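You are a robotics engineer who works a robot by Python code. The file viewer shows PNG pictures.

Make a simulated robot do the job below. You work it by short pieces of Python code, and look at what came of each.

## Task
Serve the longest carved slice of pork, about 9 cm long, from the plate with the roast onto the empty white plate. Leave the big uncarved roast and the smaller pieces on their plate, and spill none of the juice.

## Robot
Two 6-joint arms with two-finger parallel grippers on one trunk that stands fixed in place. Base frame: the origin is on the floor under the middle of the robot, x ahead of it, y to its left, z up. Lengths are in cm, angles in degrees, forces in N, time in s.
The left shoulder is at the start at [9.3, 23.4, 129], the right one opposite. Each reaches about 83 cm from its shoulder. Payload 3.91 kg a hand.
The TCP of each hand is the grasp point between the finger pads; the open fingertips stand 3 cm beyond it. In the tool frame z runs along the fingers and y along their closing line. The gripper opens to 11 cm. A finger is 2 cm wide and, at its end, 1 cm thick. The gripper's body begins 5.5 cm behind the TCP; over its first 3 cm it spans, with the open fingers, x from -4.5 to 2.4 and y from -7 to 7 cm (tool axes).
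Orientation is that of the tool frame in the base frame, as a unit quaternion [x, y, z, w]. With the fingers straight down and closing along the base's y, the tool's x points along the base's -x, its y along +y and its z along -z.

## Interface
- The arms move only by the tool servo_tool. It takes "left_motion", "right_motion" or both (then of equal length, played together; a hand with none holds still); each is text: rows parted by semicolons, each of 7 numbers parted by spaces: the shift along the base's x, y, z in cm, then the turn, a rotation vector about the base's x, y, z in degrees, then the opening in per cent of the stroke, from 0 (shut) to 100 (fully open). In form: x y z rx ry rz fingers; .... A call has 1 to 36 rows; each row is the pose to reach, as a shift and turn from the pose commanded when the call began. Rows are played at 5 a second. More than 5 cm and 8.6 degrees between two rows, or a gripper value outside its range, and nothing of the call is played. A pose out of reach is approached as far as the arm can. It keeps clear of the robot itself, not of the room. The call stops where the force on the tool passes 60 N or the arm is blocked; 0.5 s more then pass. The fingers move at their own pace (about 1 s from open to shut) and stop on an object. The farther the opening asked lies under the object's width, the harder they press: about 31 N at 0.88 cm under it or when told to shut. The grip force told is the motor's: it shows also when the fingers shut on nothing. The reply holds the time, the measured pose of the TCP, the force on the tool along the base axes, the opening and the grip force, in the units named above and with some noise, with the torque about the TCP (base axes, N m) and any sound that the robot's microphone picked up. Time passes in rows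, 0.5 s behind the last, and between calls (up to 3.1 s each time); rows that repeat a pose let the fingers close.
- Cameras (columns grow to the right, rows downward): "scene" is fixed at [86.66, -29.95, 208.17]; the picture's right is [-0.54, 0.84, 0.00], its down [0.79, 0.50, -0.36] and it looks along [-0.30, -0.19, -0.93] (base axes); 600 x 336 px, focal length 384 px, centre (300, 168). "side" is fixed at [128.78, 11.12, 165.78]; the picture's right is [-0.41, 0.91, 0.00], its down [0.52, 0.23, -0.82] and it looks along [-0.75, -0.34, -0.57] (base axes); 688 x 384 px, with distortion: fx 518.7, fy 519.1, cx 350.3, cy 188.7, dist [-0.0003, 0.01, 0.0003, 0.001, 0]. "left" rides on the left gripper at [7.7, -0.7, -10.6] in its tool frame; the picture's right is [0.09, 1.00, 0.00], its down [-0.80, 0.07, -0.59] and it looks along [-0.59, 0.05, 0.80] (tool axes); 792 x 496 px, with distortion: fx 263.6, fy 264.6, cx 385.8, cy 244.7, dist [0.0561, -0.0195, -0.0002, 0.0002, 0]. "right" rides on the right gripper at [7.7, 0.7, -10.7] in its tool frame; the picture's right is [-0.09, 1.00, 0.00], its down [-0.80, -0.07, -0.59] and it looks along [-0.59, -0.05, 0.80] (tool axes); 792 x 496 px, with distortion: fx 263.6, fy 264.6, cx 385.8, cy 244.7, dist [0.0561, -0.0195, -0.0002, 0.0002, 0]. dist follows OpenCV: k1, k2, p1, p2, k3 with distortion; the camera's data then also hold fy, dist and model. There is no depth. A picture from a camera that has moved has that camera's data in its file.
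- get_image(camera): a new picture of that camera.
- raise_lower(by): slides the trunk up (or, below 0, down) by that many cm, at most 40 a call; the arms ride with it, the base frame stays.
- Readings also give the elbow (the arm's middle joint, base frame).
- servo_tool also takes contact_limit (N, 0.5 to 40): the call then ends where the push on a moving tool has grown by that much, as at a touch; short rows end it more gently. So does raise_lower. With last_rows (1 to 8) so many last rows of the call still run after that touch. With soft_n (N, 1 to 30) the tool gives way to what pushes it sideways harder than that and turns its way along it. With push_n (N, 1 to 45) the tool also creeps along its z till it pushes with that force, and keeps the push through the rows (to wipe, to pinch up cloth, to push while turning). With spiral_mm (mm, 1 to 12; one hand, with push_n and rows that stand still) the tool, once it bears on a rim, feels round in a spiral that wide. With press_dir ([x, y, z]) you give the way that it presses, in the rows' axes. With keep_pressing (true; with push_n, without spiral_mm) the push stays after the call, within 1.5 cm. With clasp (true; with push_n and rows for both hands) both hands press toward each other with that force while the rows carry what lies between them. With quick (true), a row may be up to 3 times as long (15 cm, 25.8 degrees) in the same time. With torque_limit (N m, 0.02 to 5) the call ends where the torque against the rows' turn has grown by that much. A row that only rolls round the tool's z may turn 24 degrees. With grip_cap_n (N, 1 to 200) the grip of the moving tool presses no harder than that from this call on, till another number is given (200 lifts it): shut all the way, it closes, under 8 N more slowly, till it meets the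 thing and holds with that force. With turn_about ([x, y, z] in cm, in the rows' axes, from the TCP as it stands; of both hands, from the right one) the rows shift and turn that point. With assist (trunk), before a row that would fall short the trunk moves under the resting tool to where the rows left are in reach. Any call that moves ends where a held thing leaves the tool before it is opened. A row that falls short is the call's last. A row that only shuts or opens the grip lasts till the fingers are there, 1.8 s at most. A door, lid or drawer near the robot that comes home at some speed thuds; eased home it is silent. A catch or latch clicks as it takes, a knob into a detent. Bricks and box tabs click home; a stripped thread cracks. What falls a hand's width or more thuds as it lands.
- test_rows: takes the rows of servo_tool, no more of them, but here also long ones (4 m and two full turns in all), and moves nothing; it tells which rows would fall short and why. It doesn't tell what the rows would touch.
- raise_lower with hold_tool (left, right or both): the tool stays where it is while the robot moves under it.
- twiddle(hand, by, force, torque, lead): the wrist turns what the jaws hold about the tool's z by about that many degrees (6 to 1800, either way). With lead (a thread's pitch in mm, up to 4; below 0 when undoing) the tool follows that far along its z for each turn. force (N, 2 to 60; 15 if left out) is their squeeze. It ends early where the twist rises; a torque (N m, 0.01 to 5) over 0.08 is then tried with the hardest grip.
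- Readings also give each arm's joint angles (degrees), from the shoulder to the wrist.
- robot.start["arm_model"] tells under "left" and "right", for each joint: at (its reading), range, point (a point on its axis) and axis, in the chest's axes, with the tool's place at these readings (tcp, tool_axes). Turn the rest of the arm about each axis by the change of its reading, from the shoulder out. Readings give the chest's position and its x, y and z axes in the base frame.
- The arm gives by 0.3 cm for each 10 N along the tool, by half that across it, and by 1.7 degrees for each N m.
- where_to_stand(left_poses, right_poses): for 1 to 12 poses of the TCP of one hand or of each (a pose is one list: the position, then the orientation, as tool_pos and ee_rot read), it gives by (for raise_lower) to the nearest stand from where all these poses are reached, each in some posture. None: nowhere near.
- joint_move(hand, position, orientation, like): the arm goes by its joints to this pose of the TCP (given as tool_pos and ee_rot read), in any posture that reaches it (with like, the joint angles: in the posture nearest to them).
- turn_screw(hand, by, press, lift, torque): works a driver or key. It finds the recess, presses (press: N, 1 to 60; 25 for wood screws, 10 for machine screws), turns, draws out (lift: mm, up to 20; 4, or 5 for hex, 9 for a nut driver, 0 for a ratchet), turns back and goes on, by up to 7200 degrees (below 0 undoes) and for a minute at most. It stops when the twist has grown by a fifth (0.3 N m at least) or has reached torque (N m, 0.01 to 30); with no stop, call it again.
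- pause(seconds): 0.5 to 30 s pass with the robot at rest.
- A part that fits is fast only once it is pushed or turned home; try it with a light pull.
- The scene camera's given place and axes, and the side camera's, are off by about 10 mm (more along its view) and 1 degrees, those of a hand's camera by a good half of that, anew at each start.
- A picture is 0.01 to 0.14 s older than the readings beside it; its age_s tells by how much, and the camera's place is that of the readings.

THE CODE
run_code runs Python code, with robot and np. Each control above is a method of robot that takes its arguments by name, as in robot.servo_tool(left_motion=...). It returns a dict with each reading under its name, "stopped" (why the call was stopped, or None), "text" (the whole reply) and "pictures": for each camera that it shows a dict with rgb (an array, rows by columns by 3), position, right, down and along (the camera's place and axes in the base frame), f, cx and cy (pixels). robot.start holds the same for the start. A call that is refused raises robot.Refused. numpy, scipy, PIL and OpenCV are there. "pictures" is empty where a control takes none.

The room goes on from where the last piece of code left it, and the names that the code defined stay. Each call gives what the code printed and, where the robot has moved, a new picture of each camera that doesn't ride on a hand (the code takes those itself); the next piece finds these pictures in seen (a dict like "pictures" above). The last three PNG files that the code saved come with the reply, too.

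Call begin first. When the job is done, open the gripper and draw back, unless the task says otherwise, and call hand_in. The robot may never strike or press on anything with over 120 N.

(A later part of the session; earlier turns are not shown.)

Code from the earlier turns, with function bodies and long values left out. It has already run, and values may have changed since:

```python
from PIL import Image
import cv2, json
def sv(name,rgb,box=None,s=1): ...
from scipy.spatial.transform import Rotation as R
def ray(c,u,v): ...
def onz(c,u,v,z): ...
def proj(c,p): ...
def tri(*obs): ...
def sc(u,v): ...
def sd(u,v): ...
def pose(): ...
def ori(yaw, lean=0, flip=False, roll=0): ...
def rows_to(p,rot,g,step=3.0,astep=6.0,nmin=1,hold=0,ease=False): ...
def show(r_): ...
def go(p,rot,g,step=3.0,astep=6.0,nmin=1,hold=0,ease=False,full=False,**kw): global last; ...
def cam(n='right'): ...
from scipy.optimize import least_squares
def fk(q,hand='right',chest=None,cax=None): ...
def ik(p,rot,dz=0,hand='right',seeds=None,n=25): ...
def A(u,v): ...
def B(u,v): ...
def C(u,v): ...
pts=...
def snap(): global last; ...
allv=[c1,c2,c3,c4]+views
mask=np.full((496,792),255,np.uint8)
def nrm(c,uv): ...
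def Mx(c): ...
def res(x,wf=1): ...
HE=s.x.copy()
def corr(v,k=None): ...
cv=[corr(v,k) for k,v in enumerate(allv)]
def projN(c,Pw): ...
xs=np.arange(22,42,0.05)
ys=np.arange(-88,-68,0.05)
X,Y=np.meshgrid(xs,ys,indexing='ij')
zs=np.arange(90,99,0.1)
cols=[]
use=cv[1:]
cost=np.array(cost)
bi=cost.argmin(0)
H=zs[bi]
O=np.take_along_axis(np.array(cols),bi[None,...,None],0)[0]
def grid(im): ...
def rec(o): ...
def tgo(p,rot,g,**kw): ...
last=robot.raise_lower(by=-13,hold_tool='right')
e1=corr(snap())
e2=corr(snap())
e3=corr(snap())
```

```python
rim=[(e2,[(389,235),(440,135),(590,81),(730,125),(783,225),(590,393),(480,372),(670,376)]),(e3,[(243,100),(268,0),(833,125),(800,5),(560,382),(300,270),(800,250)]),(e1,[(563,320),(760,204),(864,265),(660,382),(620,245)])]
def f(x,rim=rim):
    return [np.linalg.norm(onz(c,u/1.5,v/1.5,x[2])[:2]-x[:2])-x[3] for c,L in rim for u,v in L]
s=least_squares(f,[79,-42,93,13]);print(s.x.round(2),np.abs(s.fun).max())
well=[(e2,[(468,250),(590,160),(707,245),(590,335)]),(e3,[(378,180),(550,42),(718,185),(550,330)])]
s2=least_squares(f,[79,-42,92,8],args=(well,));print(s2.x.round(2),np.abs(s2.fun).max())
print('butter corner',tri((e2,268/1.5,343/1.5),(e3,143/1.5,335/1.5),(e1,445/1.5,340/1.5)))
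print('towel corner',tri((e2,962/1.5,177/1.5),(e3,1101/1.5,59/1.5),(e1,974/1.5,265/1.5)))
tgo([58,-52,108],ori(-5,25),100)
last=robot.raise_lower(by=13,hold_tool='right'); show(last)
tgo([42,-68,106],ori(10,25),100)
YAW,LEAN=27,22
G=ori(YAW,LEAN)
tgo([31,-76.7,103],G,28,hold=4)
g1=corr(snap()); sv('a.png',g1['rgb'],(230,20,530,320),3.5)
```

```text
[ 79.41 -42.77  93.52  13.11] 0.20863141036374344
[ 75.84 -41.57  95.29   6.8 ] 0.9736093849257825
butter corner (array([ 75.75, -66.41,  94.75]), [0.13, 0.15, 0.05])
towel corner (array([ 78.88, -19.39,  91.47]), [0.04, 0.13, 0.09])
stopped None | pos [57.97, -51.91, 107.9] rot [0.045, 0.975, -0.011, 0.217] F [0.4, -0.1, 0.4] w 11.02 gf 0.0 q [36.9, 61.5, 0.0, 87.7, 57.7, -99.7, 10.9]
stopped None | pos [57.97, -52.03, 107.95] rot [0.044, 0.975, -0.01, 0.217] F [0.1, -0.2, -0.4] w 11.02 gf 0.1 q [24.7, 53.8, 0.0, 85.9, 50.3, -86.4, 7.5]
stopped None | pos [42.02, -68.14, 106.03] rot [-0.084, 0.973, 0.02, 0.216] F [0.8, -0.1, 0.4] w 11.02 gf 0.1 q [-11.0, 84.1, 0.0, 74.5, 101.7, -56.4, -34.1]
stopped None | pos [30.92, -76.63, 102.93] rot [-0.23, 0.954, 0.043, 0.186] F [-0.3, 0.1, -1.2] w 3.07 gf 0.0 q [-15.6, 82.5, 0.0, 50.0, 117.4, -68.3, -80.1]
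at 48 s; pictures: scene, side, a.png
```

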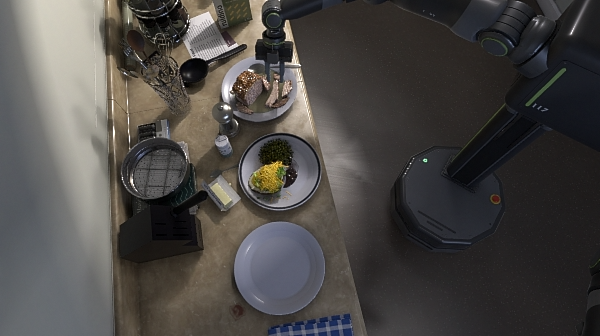

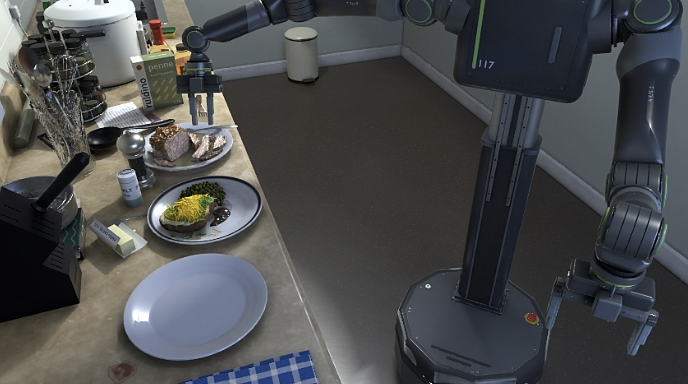

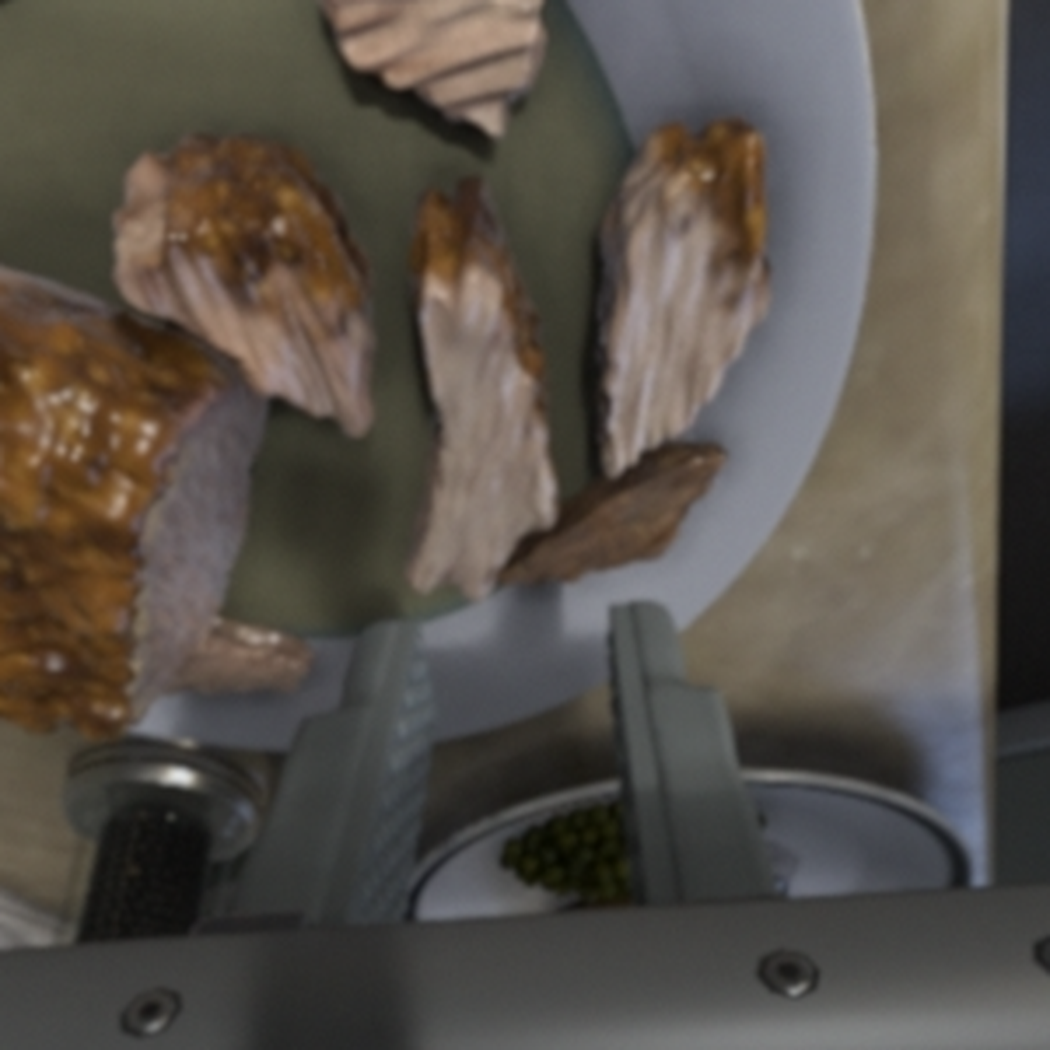

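```python
def overlay(c,tip,G,w,box,s,zl=(93.0,94.3)):
    im=np.array(Image.fromarray(np.asarray(c['rgb']).astype(np.uint8)).crop(box).resize(((box[2]-box[0])*s,(box[3]-box[1])*s),Image.LANCZOS))
    az=G.apply([0,0,1])
    for z,col in zip(zl,((0,255,255),(255,255,0))):
        for sg in (-1,1):
            q=[]
            for x,y in ((1,0),(1,1),(-1,1),(-1,0)):
                p_=np.array(tip)+G.apply([x,sg*(w/2+y),0]); p_=p_+az*(z-p_[2])/az[2]
                q.append((proj(c,p_)-box[:2]+.5)*s-.5)
            cv2.polylines(im,[np.array(q).round().astype(np.int32)],True,col,1)
    return im
def ctr(c,tip,h=60):
    u,v=proj(c,tip).round().astype(int); return (u-h,v-h,u+h,v+h)
tip=np.array([32.6,-76.35,93.0])
ims=[overlay(c,tip,G,2.8,ctr(c,tip),5) for c in (g1,cv[2],cv[6],cv[7])]
sv('a.png',np.vstack([np.hstack(ims[:2]),np.hstack(ims[2:])]))
```

```text
at 48 s; pictures: a.png
```

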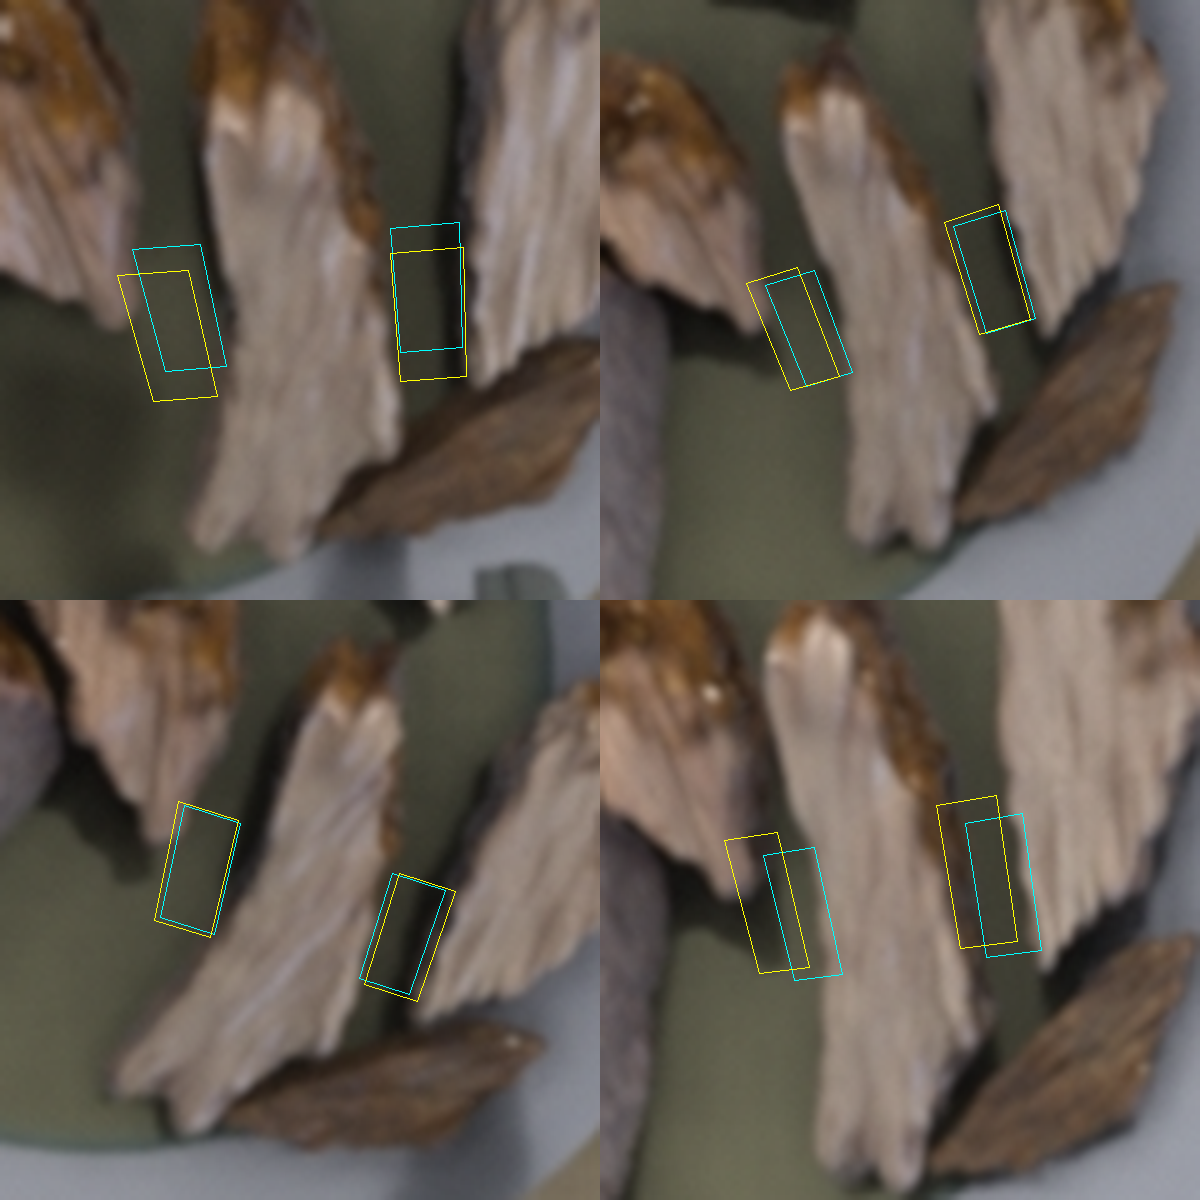

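```python
W=25.5
tcp=tip-G.apply([0,0,3])
tgo(tcp+[0,0,2.8],G,W,step=1.5,hold=4)
g2=corr(snap()); show(last)
p,ro=pose(); print('tip now',p+ro.apply([0,0,3]),(ro*G.inv()).as_rotvec(degrees=True))
im=overlay(g2,tip,G,2.8,(290,100,470,280),6)
for sg in(-1,1):
    q=[(proj(g2,p+ro.apply([x,sg*(last['right_grip_width']/2+y),3]))-[290,100]+.5)*6-.5 for x,y in ((1,0),(1,1),(-1,1),(-1,0))]
    cv2.polylines(im,[np.array(q).round().astype(np.int32)],True,(255,0,0),1)
sv('a.png',im)
```

```text
stopped None | pos [31.54, -76.86, 98.6] rot [-0.228, 0.955, 0.044, 0.186] F [0.2, -0.5, 0.3] w 2.77 gf 0.0 q [-5.6, 75.1, 0.0, 42.1, 106.7, -71.1, -82.9]
stopped None | pos [31.54, -76.87, 98.61] rot [-0.228, 0.955, 0.044, 0.186] F [-0.8, 0.0, 0.5] w 2.77 gf 0.0 q [-5.6, 75.1, 0.0, 42.1, 106.7, -71.1, -82.9]
tip now [ 32.54504427 -76.36370591  95.82907348] [-0.0252211  -0.04847649 -0.15335774]
at 50 s; pictures: scene, side, a.png
```

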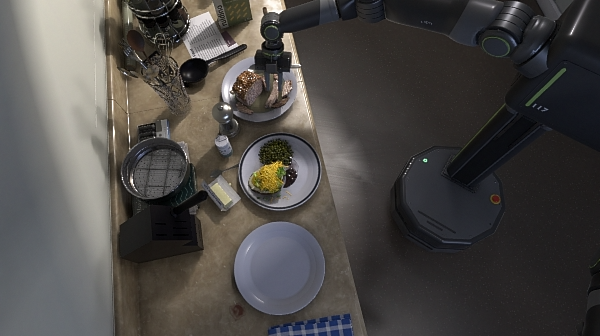

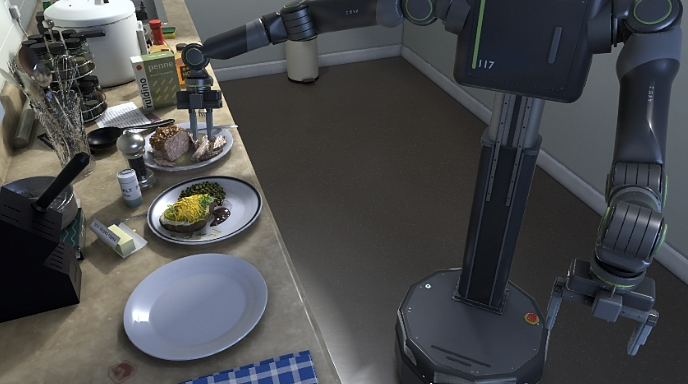

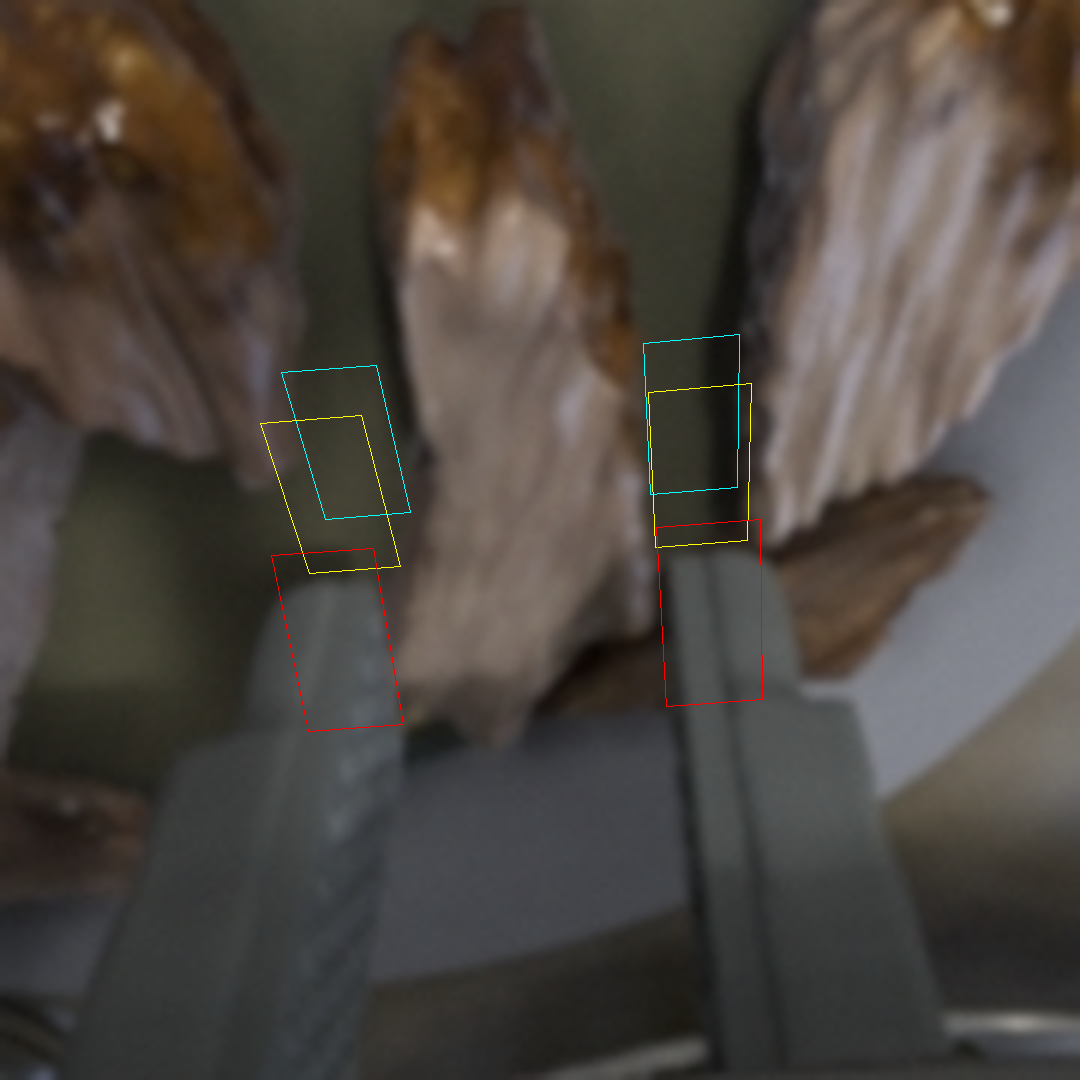

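```python
go(tcp+[0,0,0],G,W,step=0.3,hold=2,contact_limit=3,full=True)
p,ro=pose(); print('tip now',p+ro.apply([0,0,3]))
g3=corr(cam()); sv('a.png',g3['rgb'],(270,110,490,300),5)
```

```text
time: 52.8
left_tool_pos: [64.04, 23.39, 102.96]
left_ee_rot: [0.0, 1.0, 0.002, -0.001]
left_wrist_force: [0.7, -0.3, -0.5]
left_mean force: [-0.07, 0.25, 0.28]
left_torque: [-0.01, 0.0, -0.01]
left_grip_width: 11.02
left_grasp_force: 0.0
left_joint angles: [48.0, 11.2, 0.0, 67.1, 13.3, -113.9, 7.8]
left_elbow: [36.7, 27.01, 112.34]
right_tool_pos: [31.69, -76.95, 95.87]
right_ee_rot: [-0.229, 0.954, 0.046, 0.186]
right_wrist_force: [-0.4, 0.3, 0.4]
right_mean force: [-0.25, 0.39, 0.23]
right_torque: [0.03, 0.01, 0.0]
right_grip_width: 2.77
right_grasp_force: 0.0
right_joint angles: [-1.5, 71.3, 0.0, 37.0, 102.7, -71.3, -86.2]
right_elbow: [9.38, -56.66, 122.02]
right joints allow a turn about the tool's z of: [260.0, -80.0]
trunk travel left (down, up): [-83.0, 11.0]
chest position: [0.41, -0.34, 133.26]
chest axes: [[1.0, 0.0, -0.0036], [0.0, 1.0, 0.0022], [0.0036, -0.0022, 1.0]]
tip now [ 32.6921926  -76.43075243  93.09043314]
at 53 s; pictures: scene, side, a.png
```

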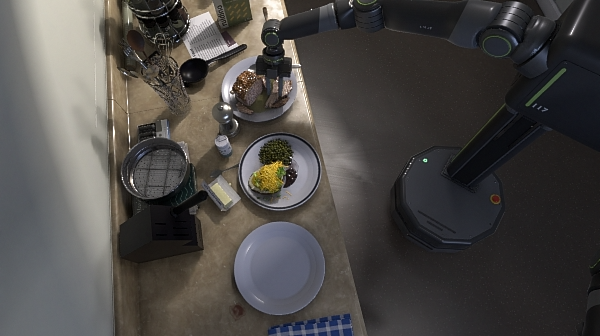

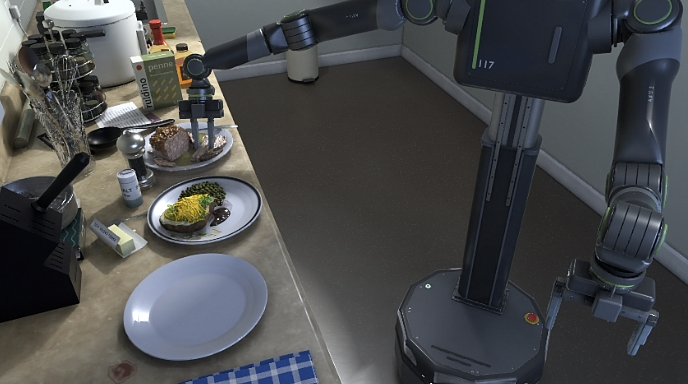

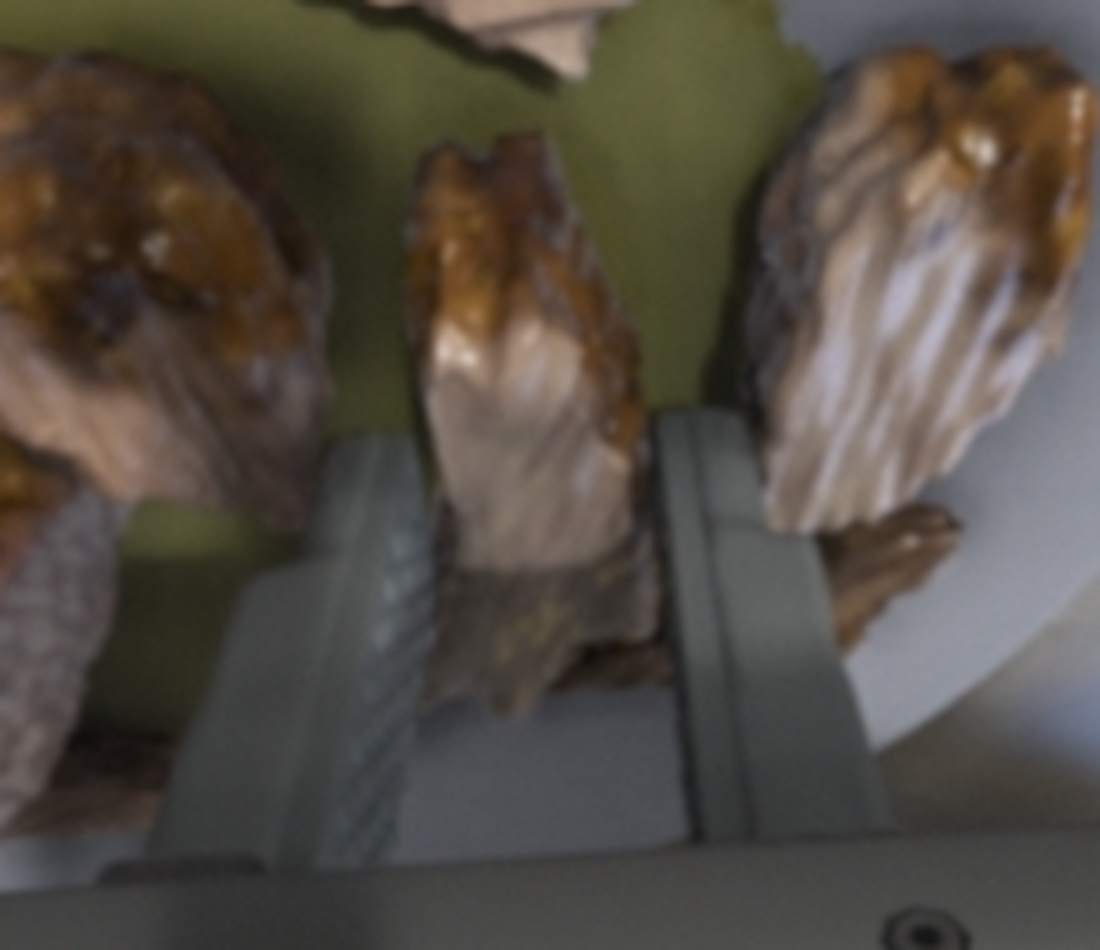

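```python
last=robot.servo_tool(right_motion='0 0 -0.1 0 0 0 25.5; 0 0 -0.2 0 0 0 25.5; 0 0 -0.2 0 0 0 25.5',contact_limit=2.5); show(last)
last=robot.servo_tool(right_motion='; '.join(['0 0 0 0 0 0 0']*8),grip_cap_n=6); print(last['text'])
pg,rg_=pose()
g4=corr(cam()); sv('a.png',g4['rgb'],(270,110,490,300),5)
```

```text
stopped None | pos [31.7, -76.79, 95.83] rot [-0.229, 0.954, 0.046, 0.186] F [0.4, -0.7, 0.3] w 2.76 gf 0.0 q [-1.4, 71.1, 0.0, 36.8, 102.5, -71.2, -86.3]
time: 58.3
left_tool_pos: [64.03, 23.39, 102.96]
left_ee_rot: [0.001, 1.0, 0.002, -0.001]
left_wrist_force: [-0.7, -0.3, -0.6]
left_mean force: [0.0, -0.15, -0.1]
left_torque: [0.01, 0.01, 0.01]
left_grip_width: 11.02
left_grasp_force: 0.1
left_joint angles: [48.1, 11.1, 0.0, 67.0, 13.3, -113.9, 7.8]
left_elbow: [36.7, 27.01, 112.34]
right_tool_pos: [31.67, -76.78, 95.83]
right_ee_rot: [-0.229, 0.955, 0.044, 0.185]
right_wrist_force: [-1.7, 0.0, 1.5]
right_mean force: [-0.05, 0.08, 1.19]
right_torque: [0.02, -0.01, 0.01]
right_grip_width: 2.21
right_grasp_force: 4.5
right_joint angles: [-1.3, 71.1, 0.0, 36.8, 102.5, -71.2, -86.3]
right_elbow: [9.36, -56.3, 121.96]
right joints allow a turn about the tool's z of: [260.0, -80.0]
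trunk travel left (down, up): [-83.0, 11.0]
chest position: [0.39, -0.32, 133.26]
chest axes: [[1.0, 0.0, -0.0034], [0.0, 1.0, 0.002], [0.0034, -0.002, 1.0]]
at 58 s; pictures: scene, side, a.png
```

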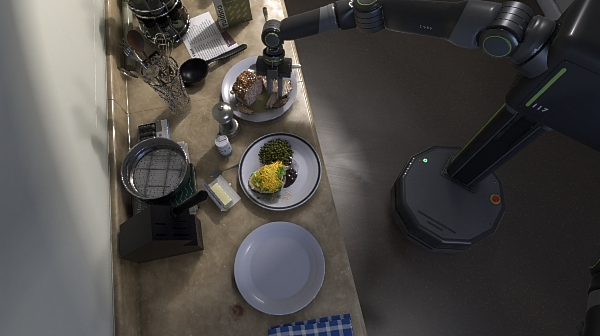

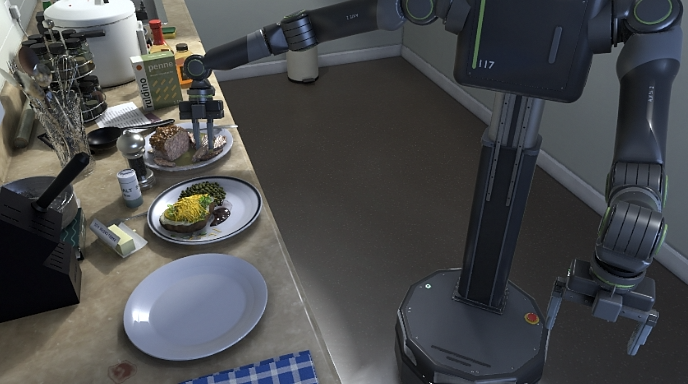

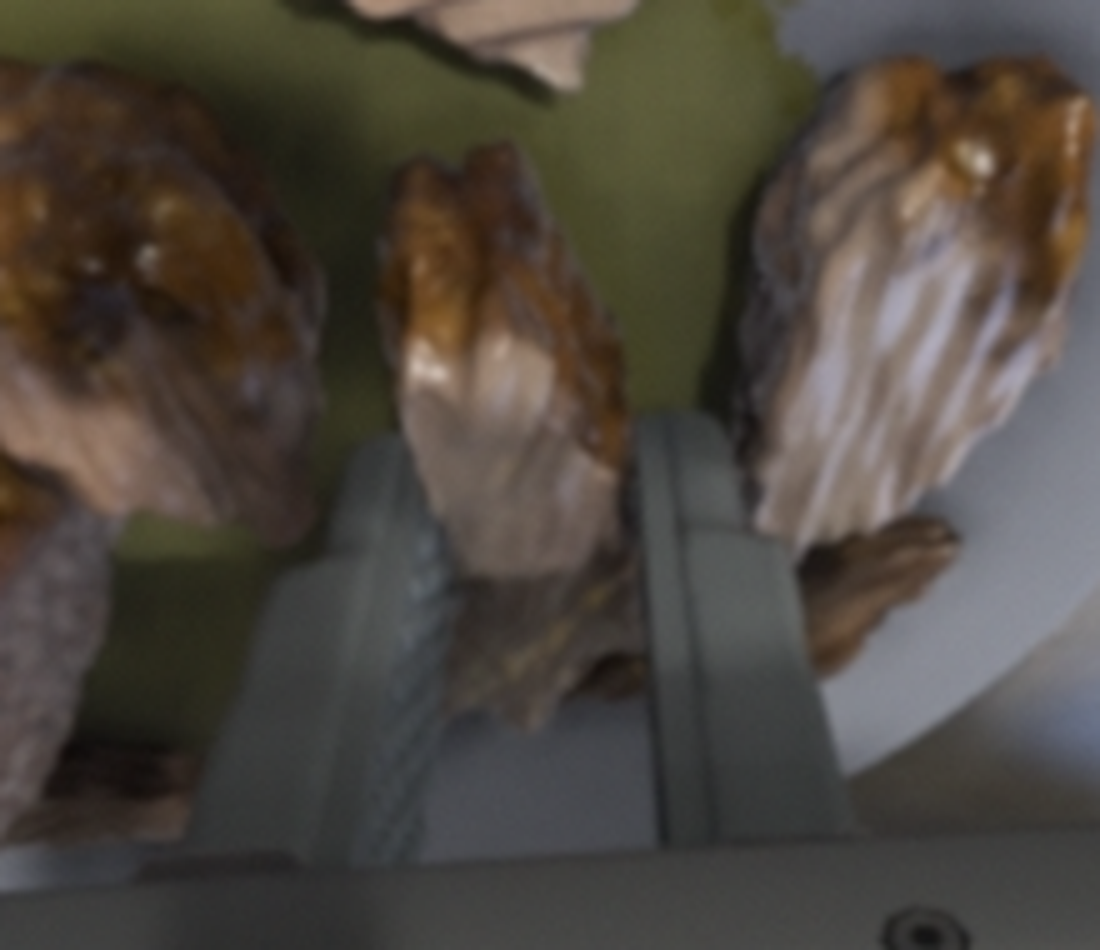

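```python
go(pg+[0,-0.1,1.0],G,0,step=0.2,hold=1)
g5=corr(cam())
go(pg+[0,-0.1,3.5],G,0,step=0.4,hold=3,full=True)
g6=corr(cam()); sv('a.png',g5['rgb'],(270,110,490,300),4); sv('b.png',g6['rgb'],(230,30,530,300),4)
d=cam('side'); sv('c.png',d['rgb'],(130,90,260,190),8)
```

```text
stopped None | pos [31.67, -76.96, 96.77] rot [-0.229, 0.955, 0.044, 0.185] F [-0.8, 0.4, 0.6] w 2.2 gf 4.4 q [-2.8, 72.4, 0.0, 38.8, 103.8, -71.2, -85.0]
time: 62.2
left_tool_pos: [64.04, 23.38, 102.96]
left_ee_rot: [0.0, 1.0, 0.002, -0.001]
left_wrist_force: [0.4, -0.1, 0.0]
left_mean force: [-0.02, -0.28, 0.4]
left_torque: [0.0, -0.02, -0.02]
left_grip_width: 11.02
left_grasp_force: 0.1
left_joint angles: [48.0, 11.2, 0.0, 67.0, 13.3, -113.9, 7.8]
left_elbow: [36.7, 27.01, 112.34]
right_tool_pos: [31.61, -76.73, 99.22]
right_ee_rot: [-0.23, 0.954, 0.044, 0.185]
right_wrist_force: [-0.1, 0.0, -1.4]
right_mean force: [-0.47, 0.08, -0.69]
right_torque: [0.01, 0.0, -0.04]
right_grip_width: 2.2
right_grasp_force: 4.1
right_joint angles: [-6.5, 75.9, 0.0, 43.3, 107.5, -70.9, -82.2]
right_elbow: [7.62, -57.59, 124.7]
right joints allow a turn about the tool's z of: [250.0, -90.0]
trunk travel left (down, up): [-83.0, 11.0]
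chest position: [0.4, -0.36, 133.26]
chest axes: [[1.0, 0.0, -0.0036], [0.0, 1.0, 0.0024], [0.0036, -0.0024, 1.0]]
at 62 s; pictures: scene, side, a.png, b.png, c.png
```

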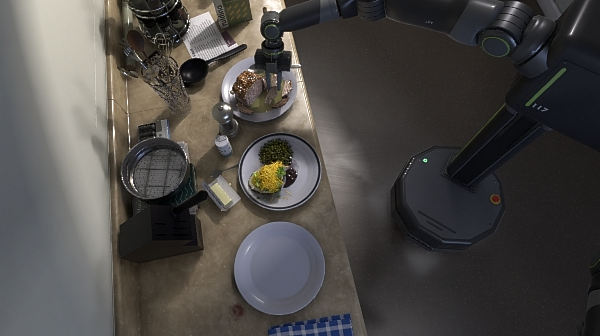

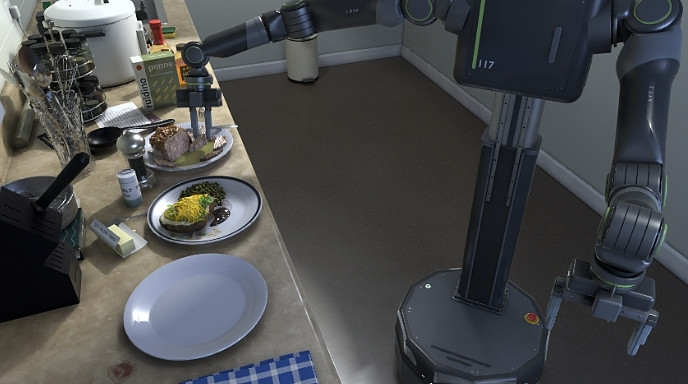

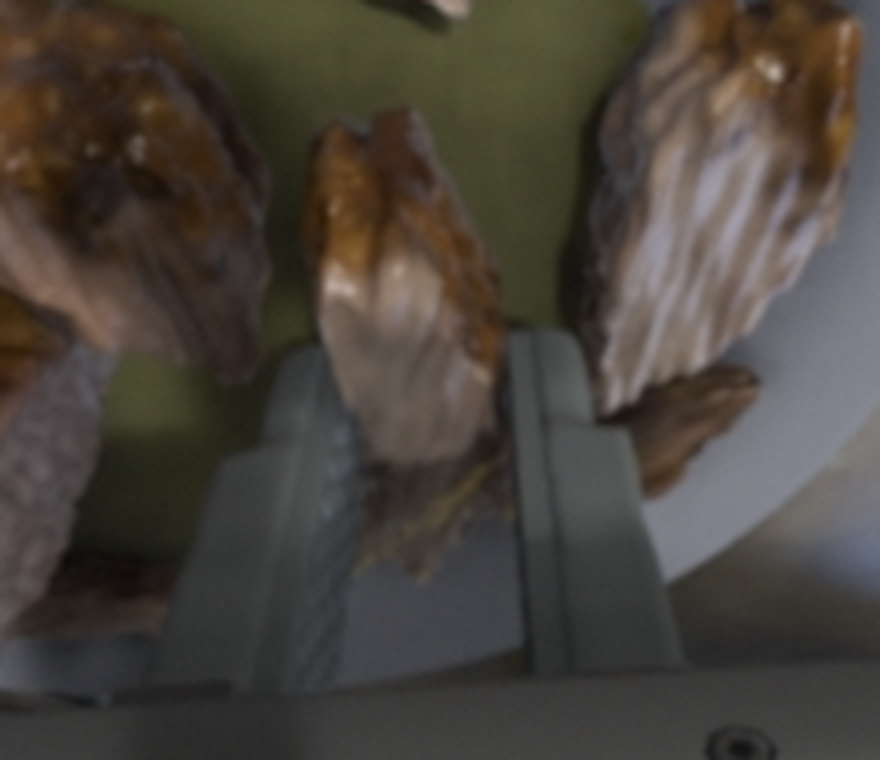

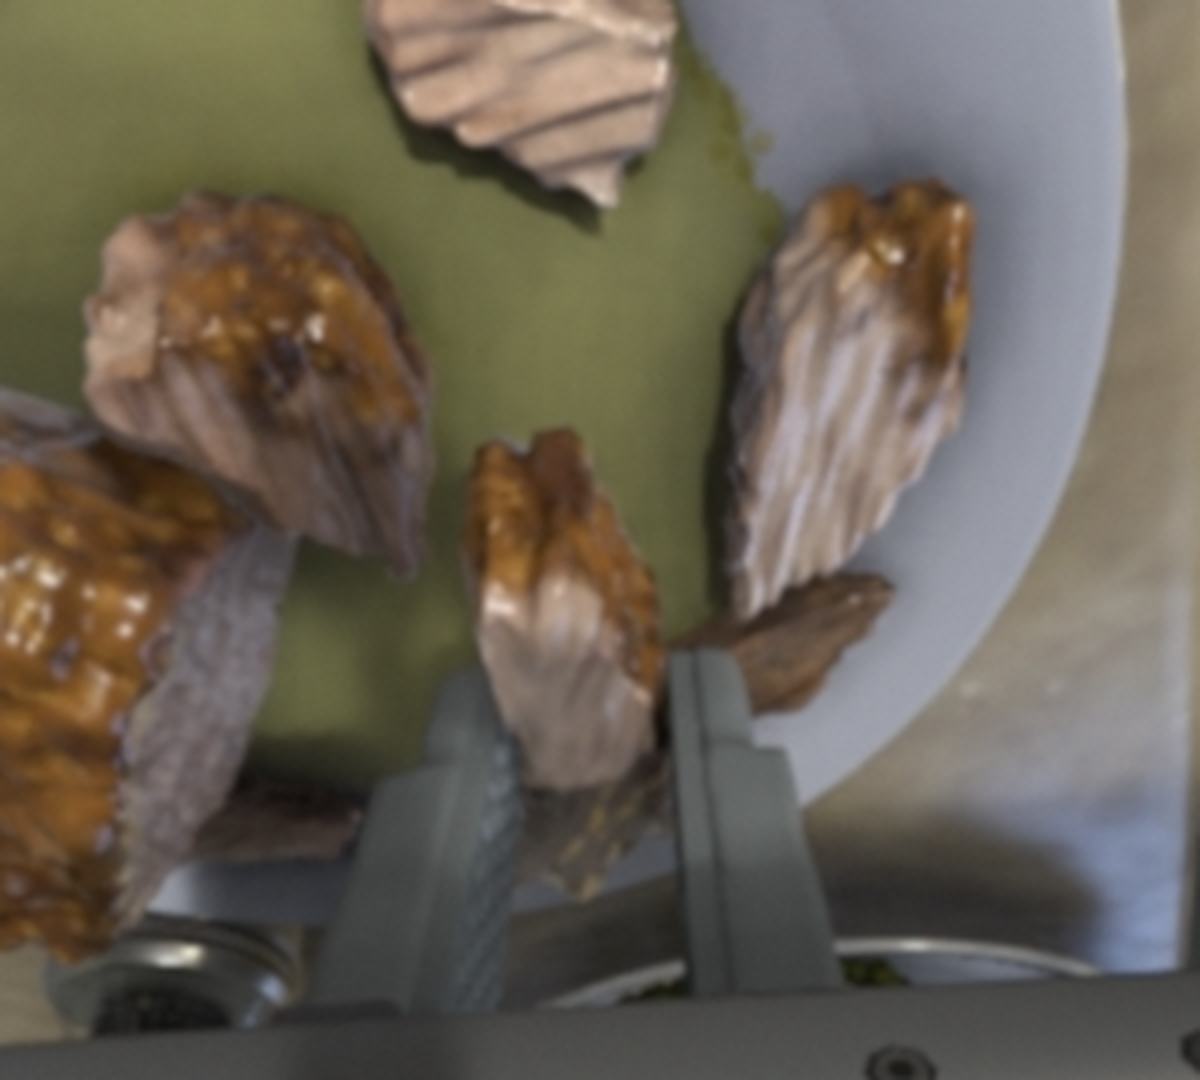

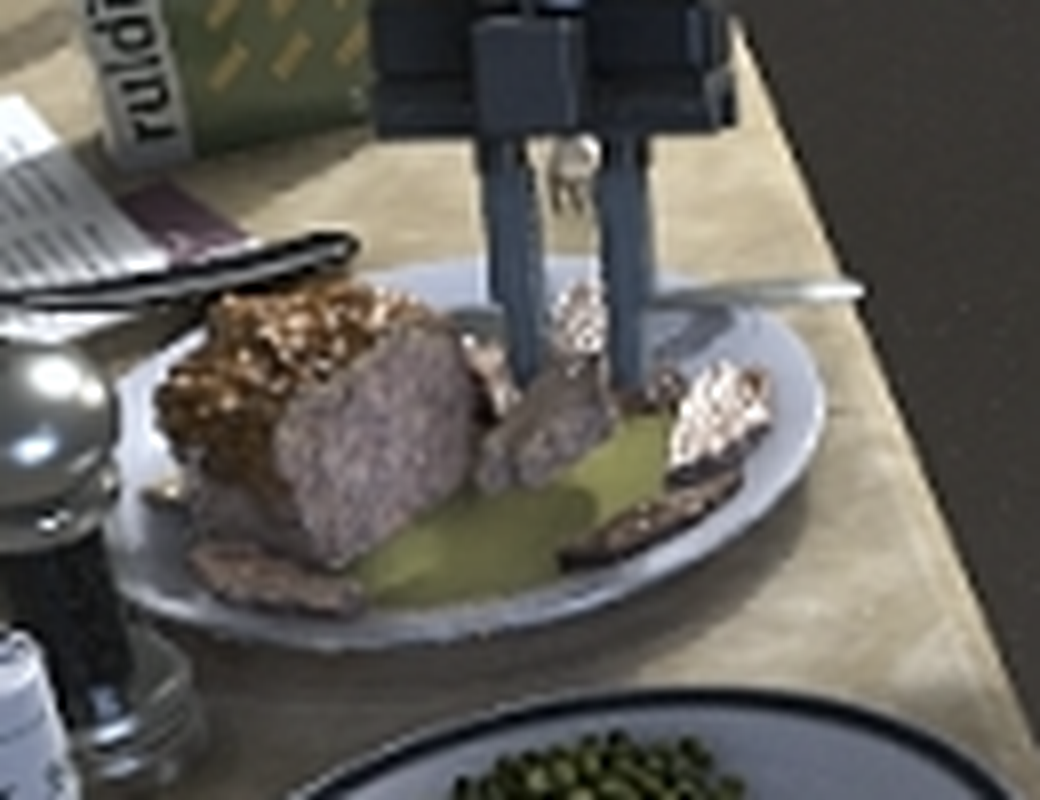

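```python
for k in range(2):
    last=robot.pause(seconds=4); show(last); print(last.get('right_mean force'))
g7=corr(cam()); sv('a.png',g7['rgb'],(230,30,530,300),4)
d=cam('side'); sv('c.png',d['rgb'],(130,90,260,190),8)
```

```text
stopped None | pos [31.62, -76.73, 99.22] rot [-0.23, 0.954, 0.044, 0.185] F [0.1, 0.0, 0.4] w 2.2 gf 4.3 q [-6.5, 75.9, 0.0, 43.3, 107.5, -70.9, -82.2]
[-0.02, 0.13, -0.36]
stopped None | pos [31.62, -76.73, 99.22] rot [-0.23, 0.954, 0.044, 0.185] F [0.6, -0.5, -0.7] w 2.2 gf 4.8 q [-6.5, 75.9, 0.0, 43.3, 107.5, -70.9, -82.2]
[-0.04, -0.01, -0.5]
at 70 s; pictures: scene, side, a.png, c.png
```

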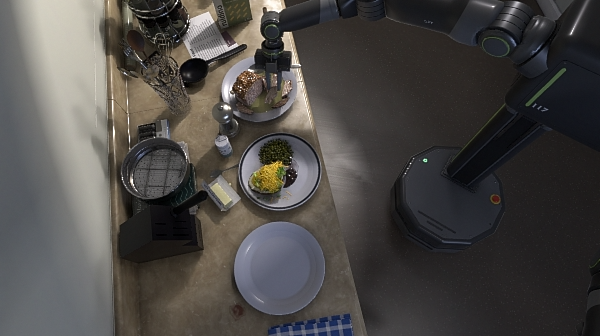

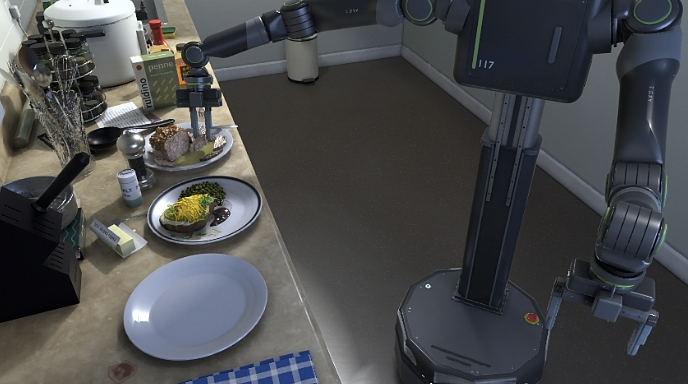

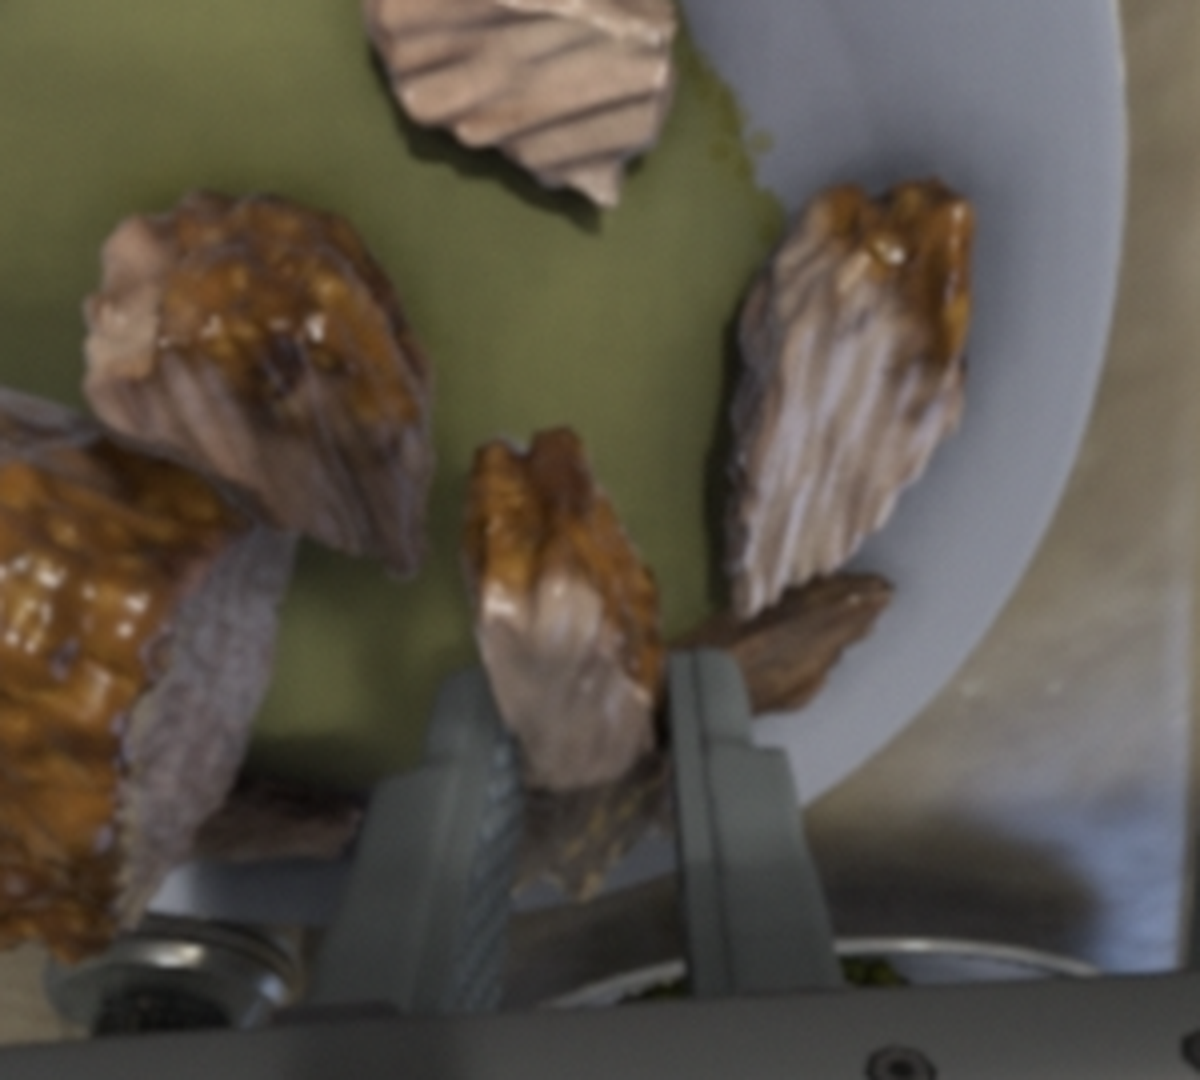

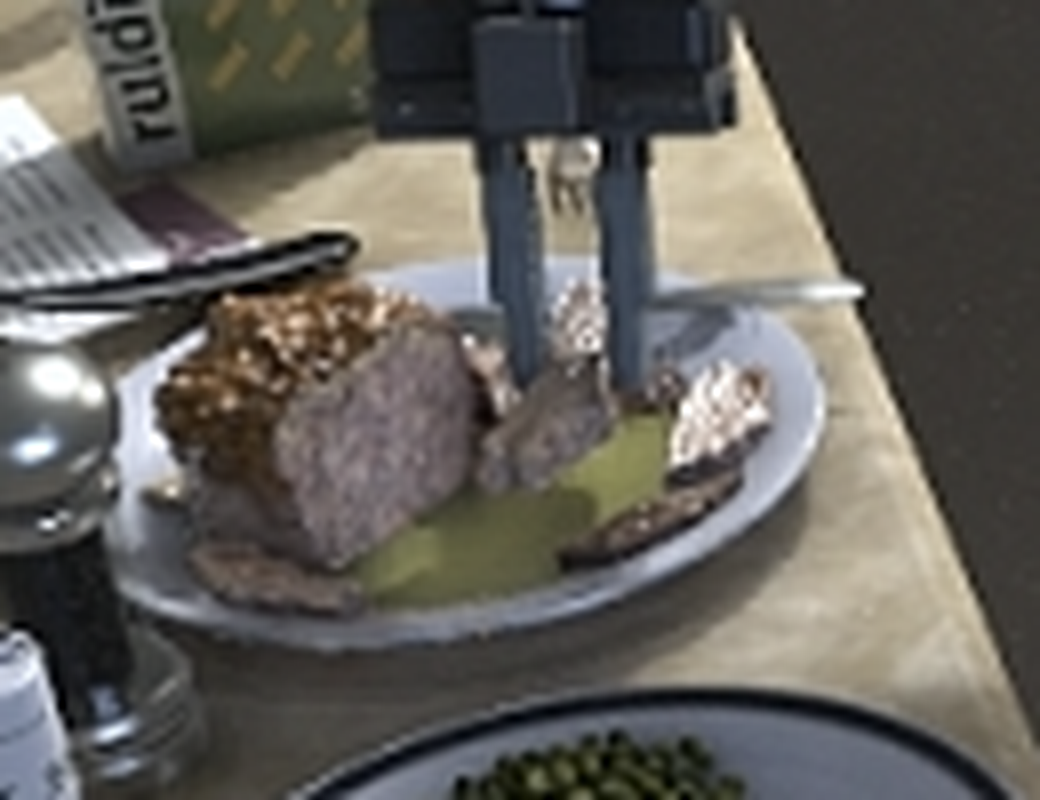

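```python
tgo([33,-76,105],ori(25,22),0,step=1.5,ease=True)
tgo([42,-67,106],ori(12,22),0,step=2,astep=3,ease=True)
tgo([58,-50,106],ori(-5,22),0,step=2,astep=3,ease=True)
g8=corr(cam()); sv('a.png',g8['rgb'],(230,30,530,300),3)
```

```text
stopped None | pos [33.16, -76.13, 105.12] rot [-0.213, 0.957, 0.046, 0.189] F [0.1, 0.1, -2.1] w 2.2 gf 4.6 q [-13.0, 83.9, 0.0, 51.3, 116.1, -69.5, -74.8]
stopped None | pos [41.96, -67.01, 105.96] rot [-0.104, 0.976, 0.018, 0.189] F [0.0, 0.9, -0.8] w 2.2 gf 4.6 q [-9.5, 83.6, 0.0, 76.7, 97.3, -60.2, -31.9]
stopped None | pos [57.85, -49.95, 106.05] rot [0.042, 0.981, -0.01, 0.189] F [0.0, 0.1, -0.8] w 2.2 gf 4.2 q [25.5, 49.5, 0.0, 86.1, 46.2, -90.3, 7.7]
at 78 s; pictures: scene, side, a.png
```

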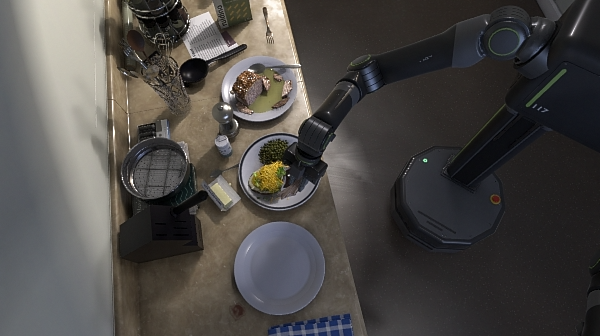

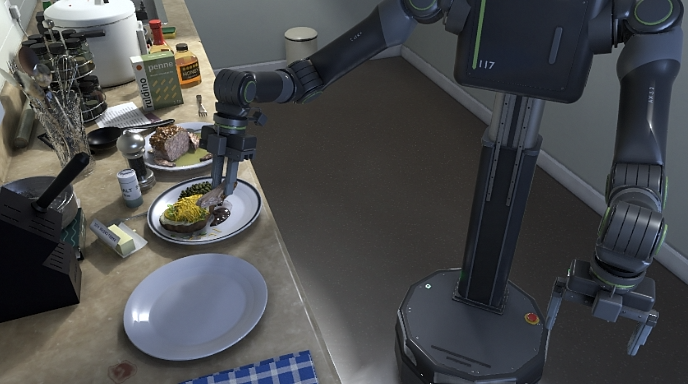

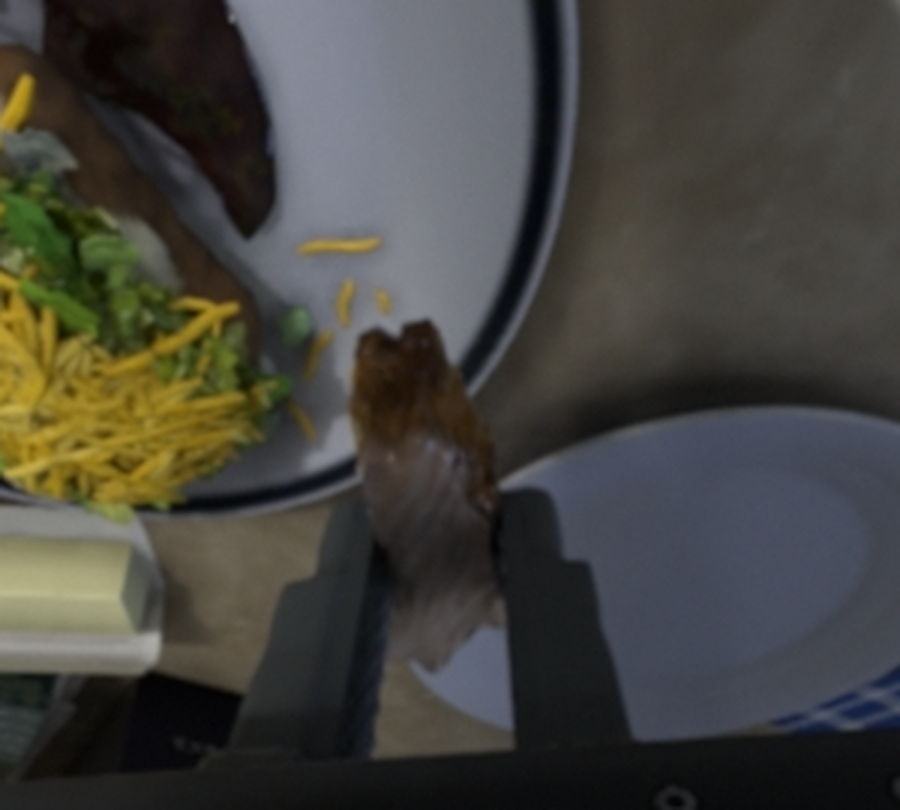

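```python
GP=ori(-14,22)
tgo([71,-42,103],GP,0,step=2,astep=3,ease=True)
last=robot.raise_lower(by=-15,hold_tool='right'); show(last)
for x in (76.5,77,77.5,78):
    print(x,robot.test_rows(right_motion=rows_to([x,-42.4,95.2],GP,0))['text'][:90])
tgo([77,-42.4,98],GP,0,step=1.5,ease=True,hold=2)
g9=corr(cam()); sv('a.png',g9['rgb'],(130,0,630,300),2.5)
d=cam('side'); sv('c.png',d['rgb'],(110,220,290,370),6)
```

```text
stopped None | pos [71.19, -42.05, 102.91] rot [0.122, 0.974, -0.022, 0.189] F [0.9, 0.4, -0.5] w 2.2 gf 4.4 q [46.7, 28.8, 0.0, 56.6, 21.4, -83.6, 9.7]
stopped None | pos [71.03, -42.0, 103.04] rot [0.123, 0.974, -0.021, 0.191] F [-0.9, -1.1, -0.3] w 2.2 gf 4.6 q [57.4, 34.1, 0.0, 63.4, 24.5, -101.3, 11.4]
76.5 every row is in reach
77 every row is in reach
77.5 every row is in reach
78 every row is in reach
stopped None | pos [77.21, -42.36, 97.92] rot [0.117, 0.974, -0.022, 0.191] F [-0.2, 0.3, -0.3] w 2.2 gf 4.4 q [67.0, 29.6, 0.0, 33.3, 18.9, -81.4, 3.8]
at 87 s; pictures: scene, side, a.png, c.png
```

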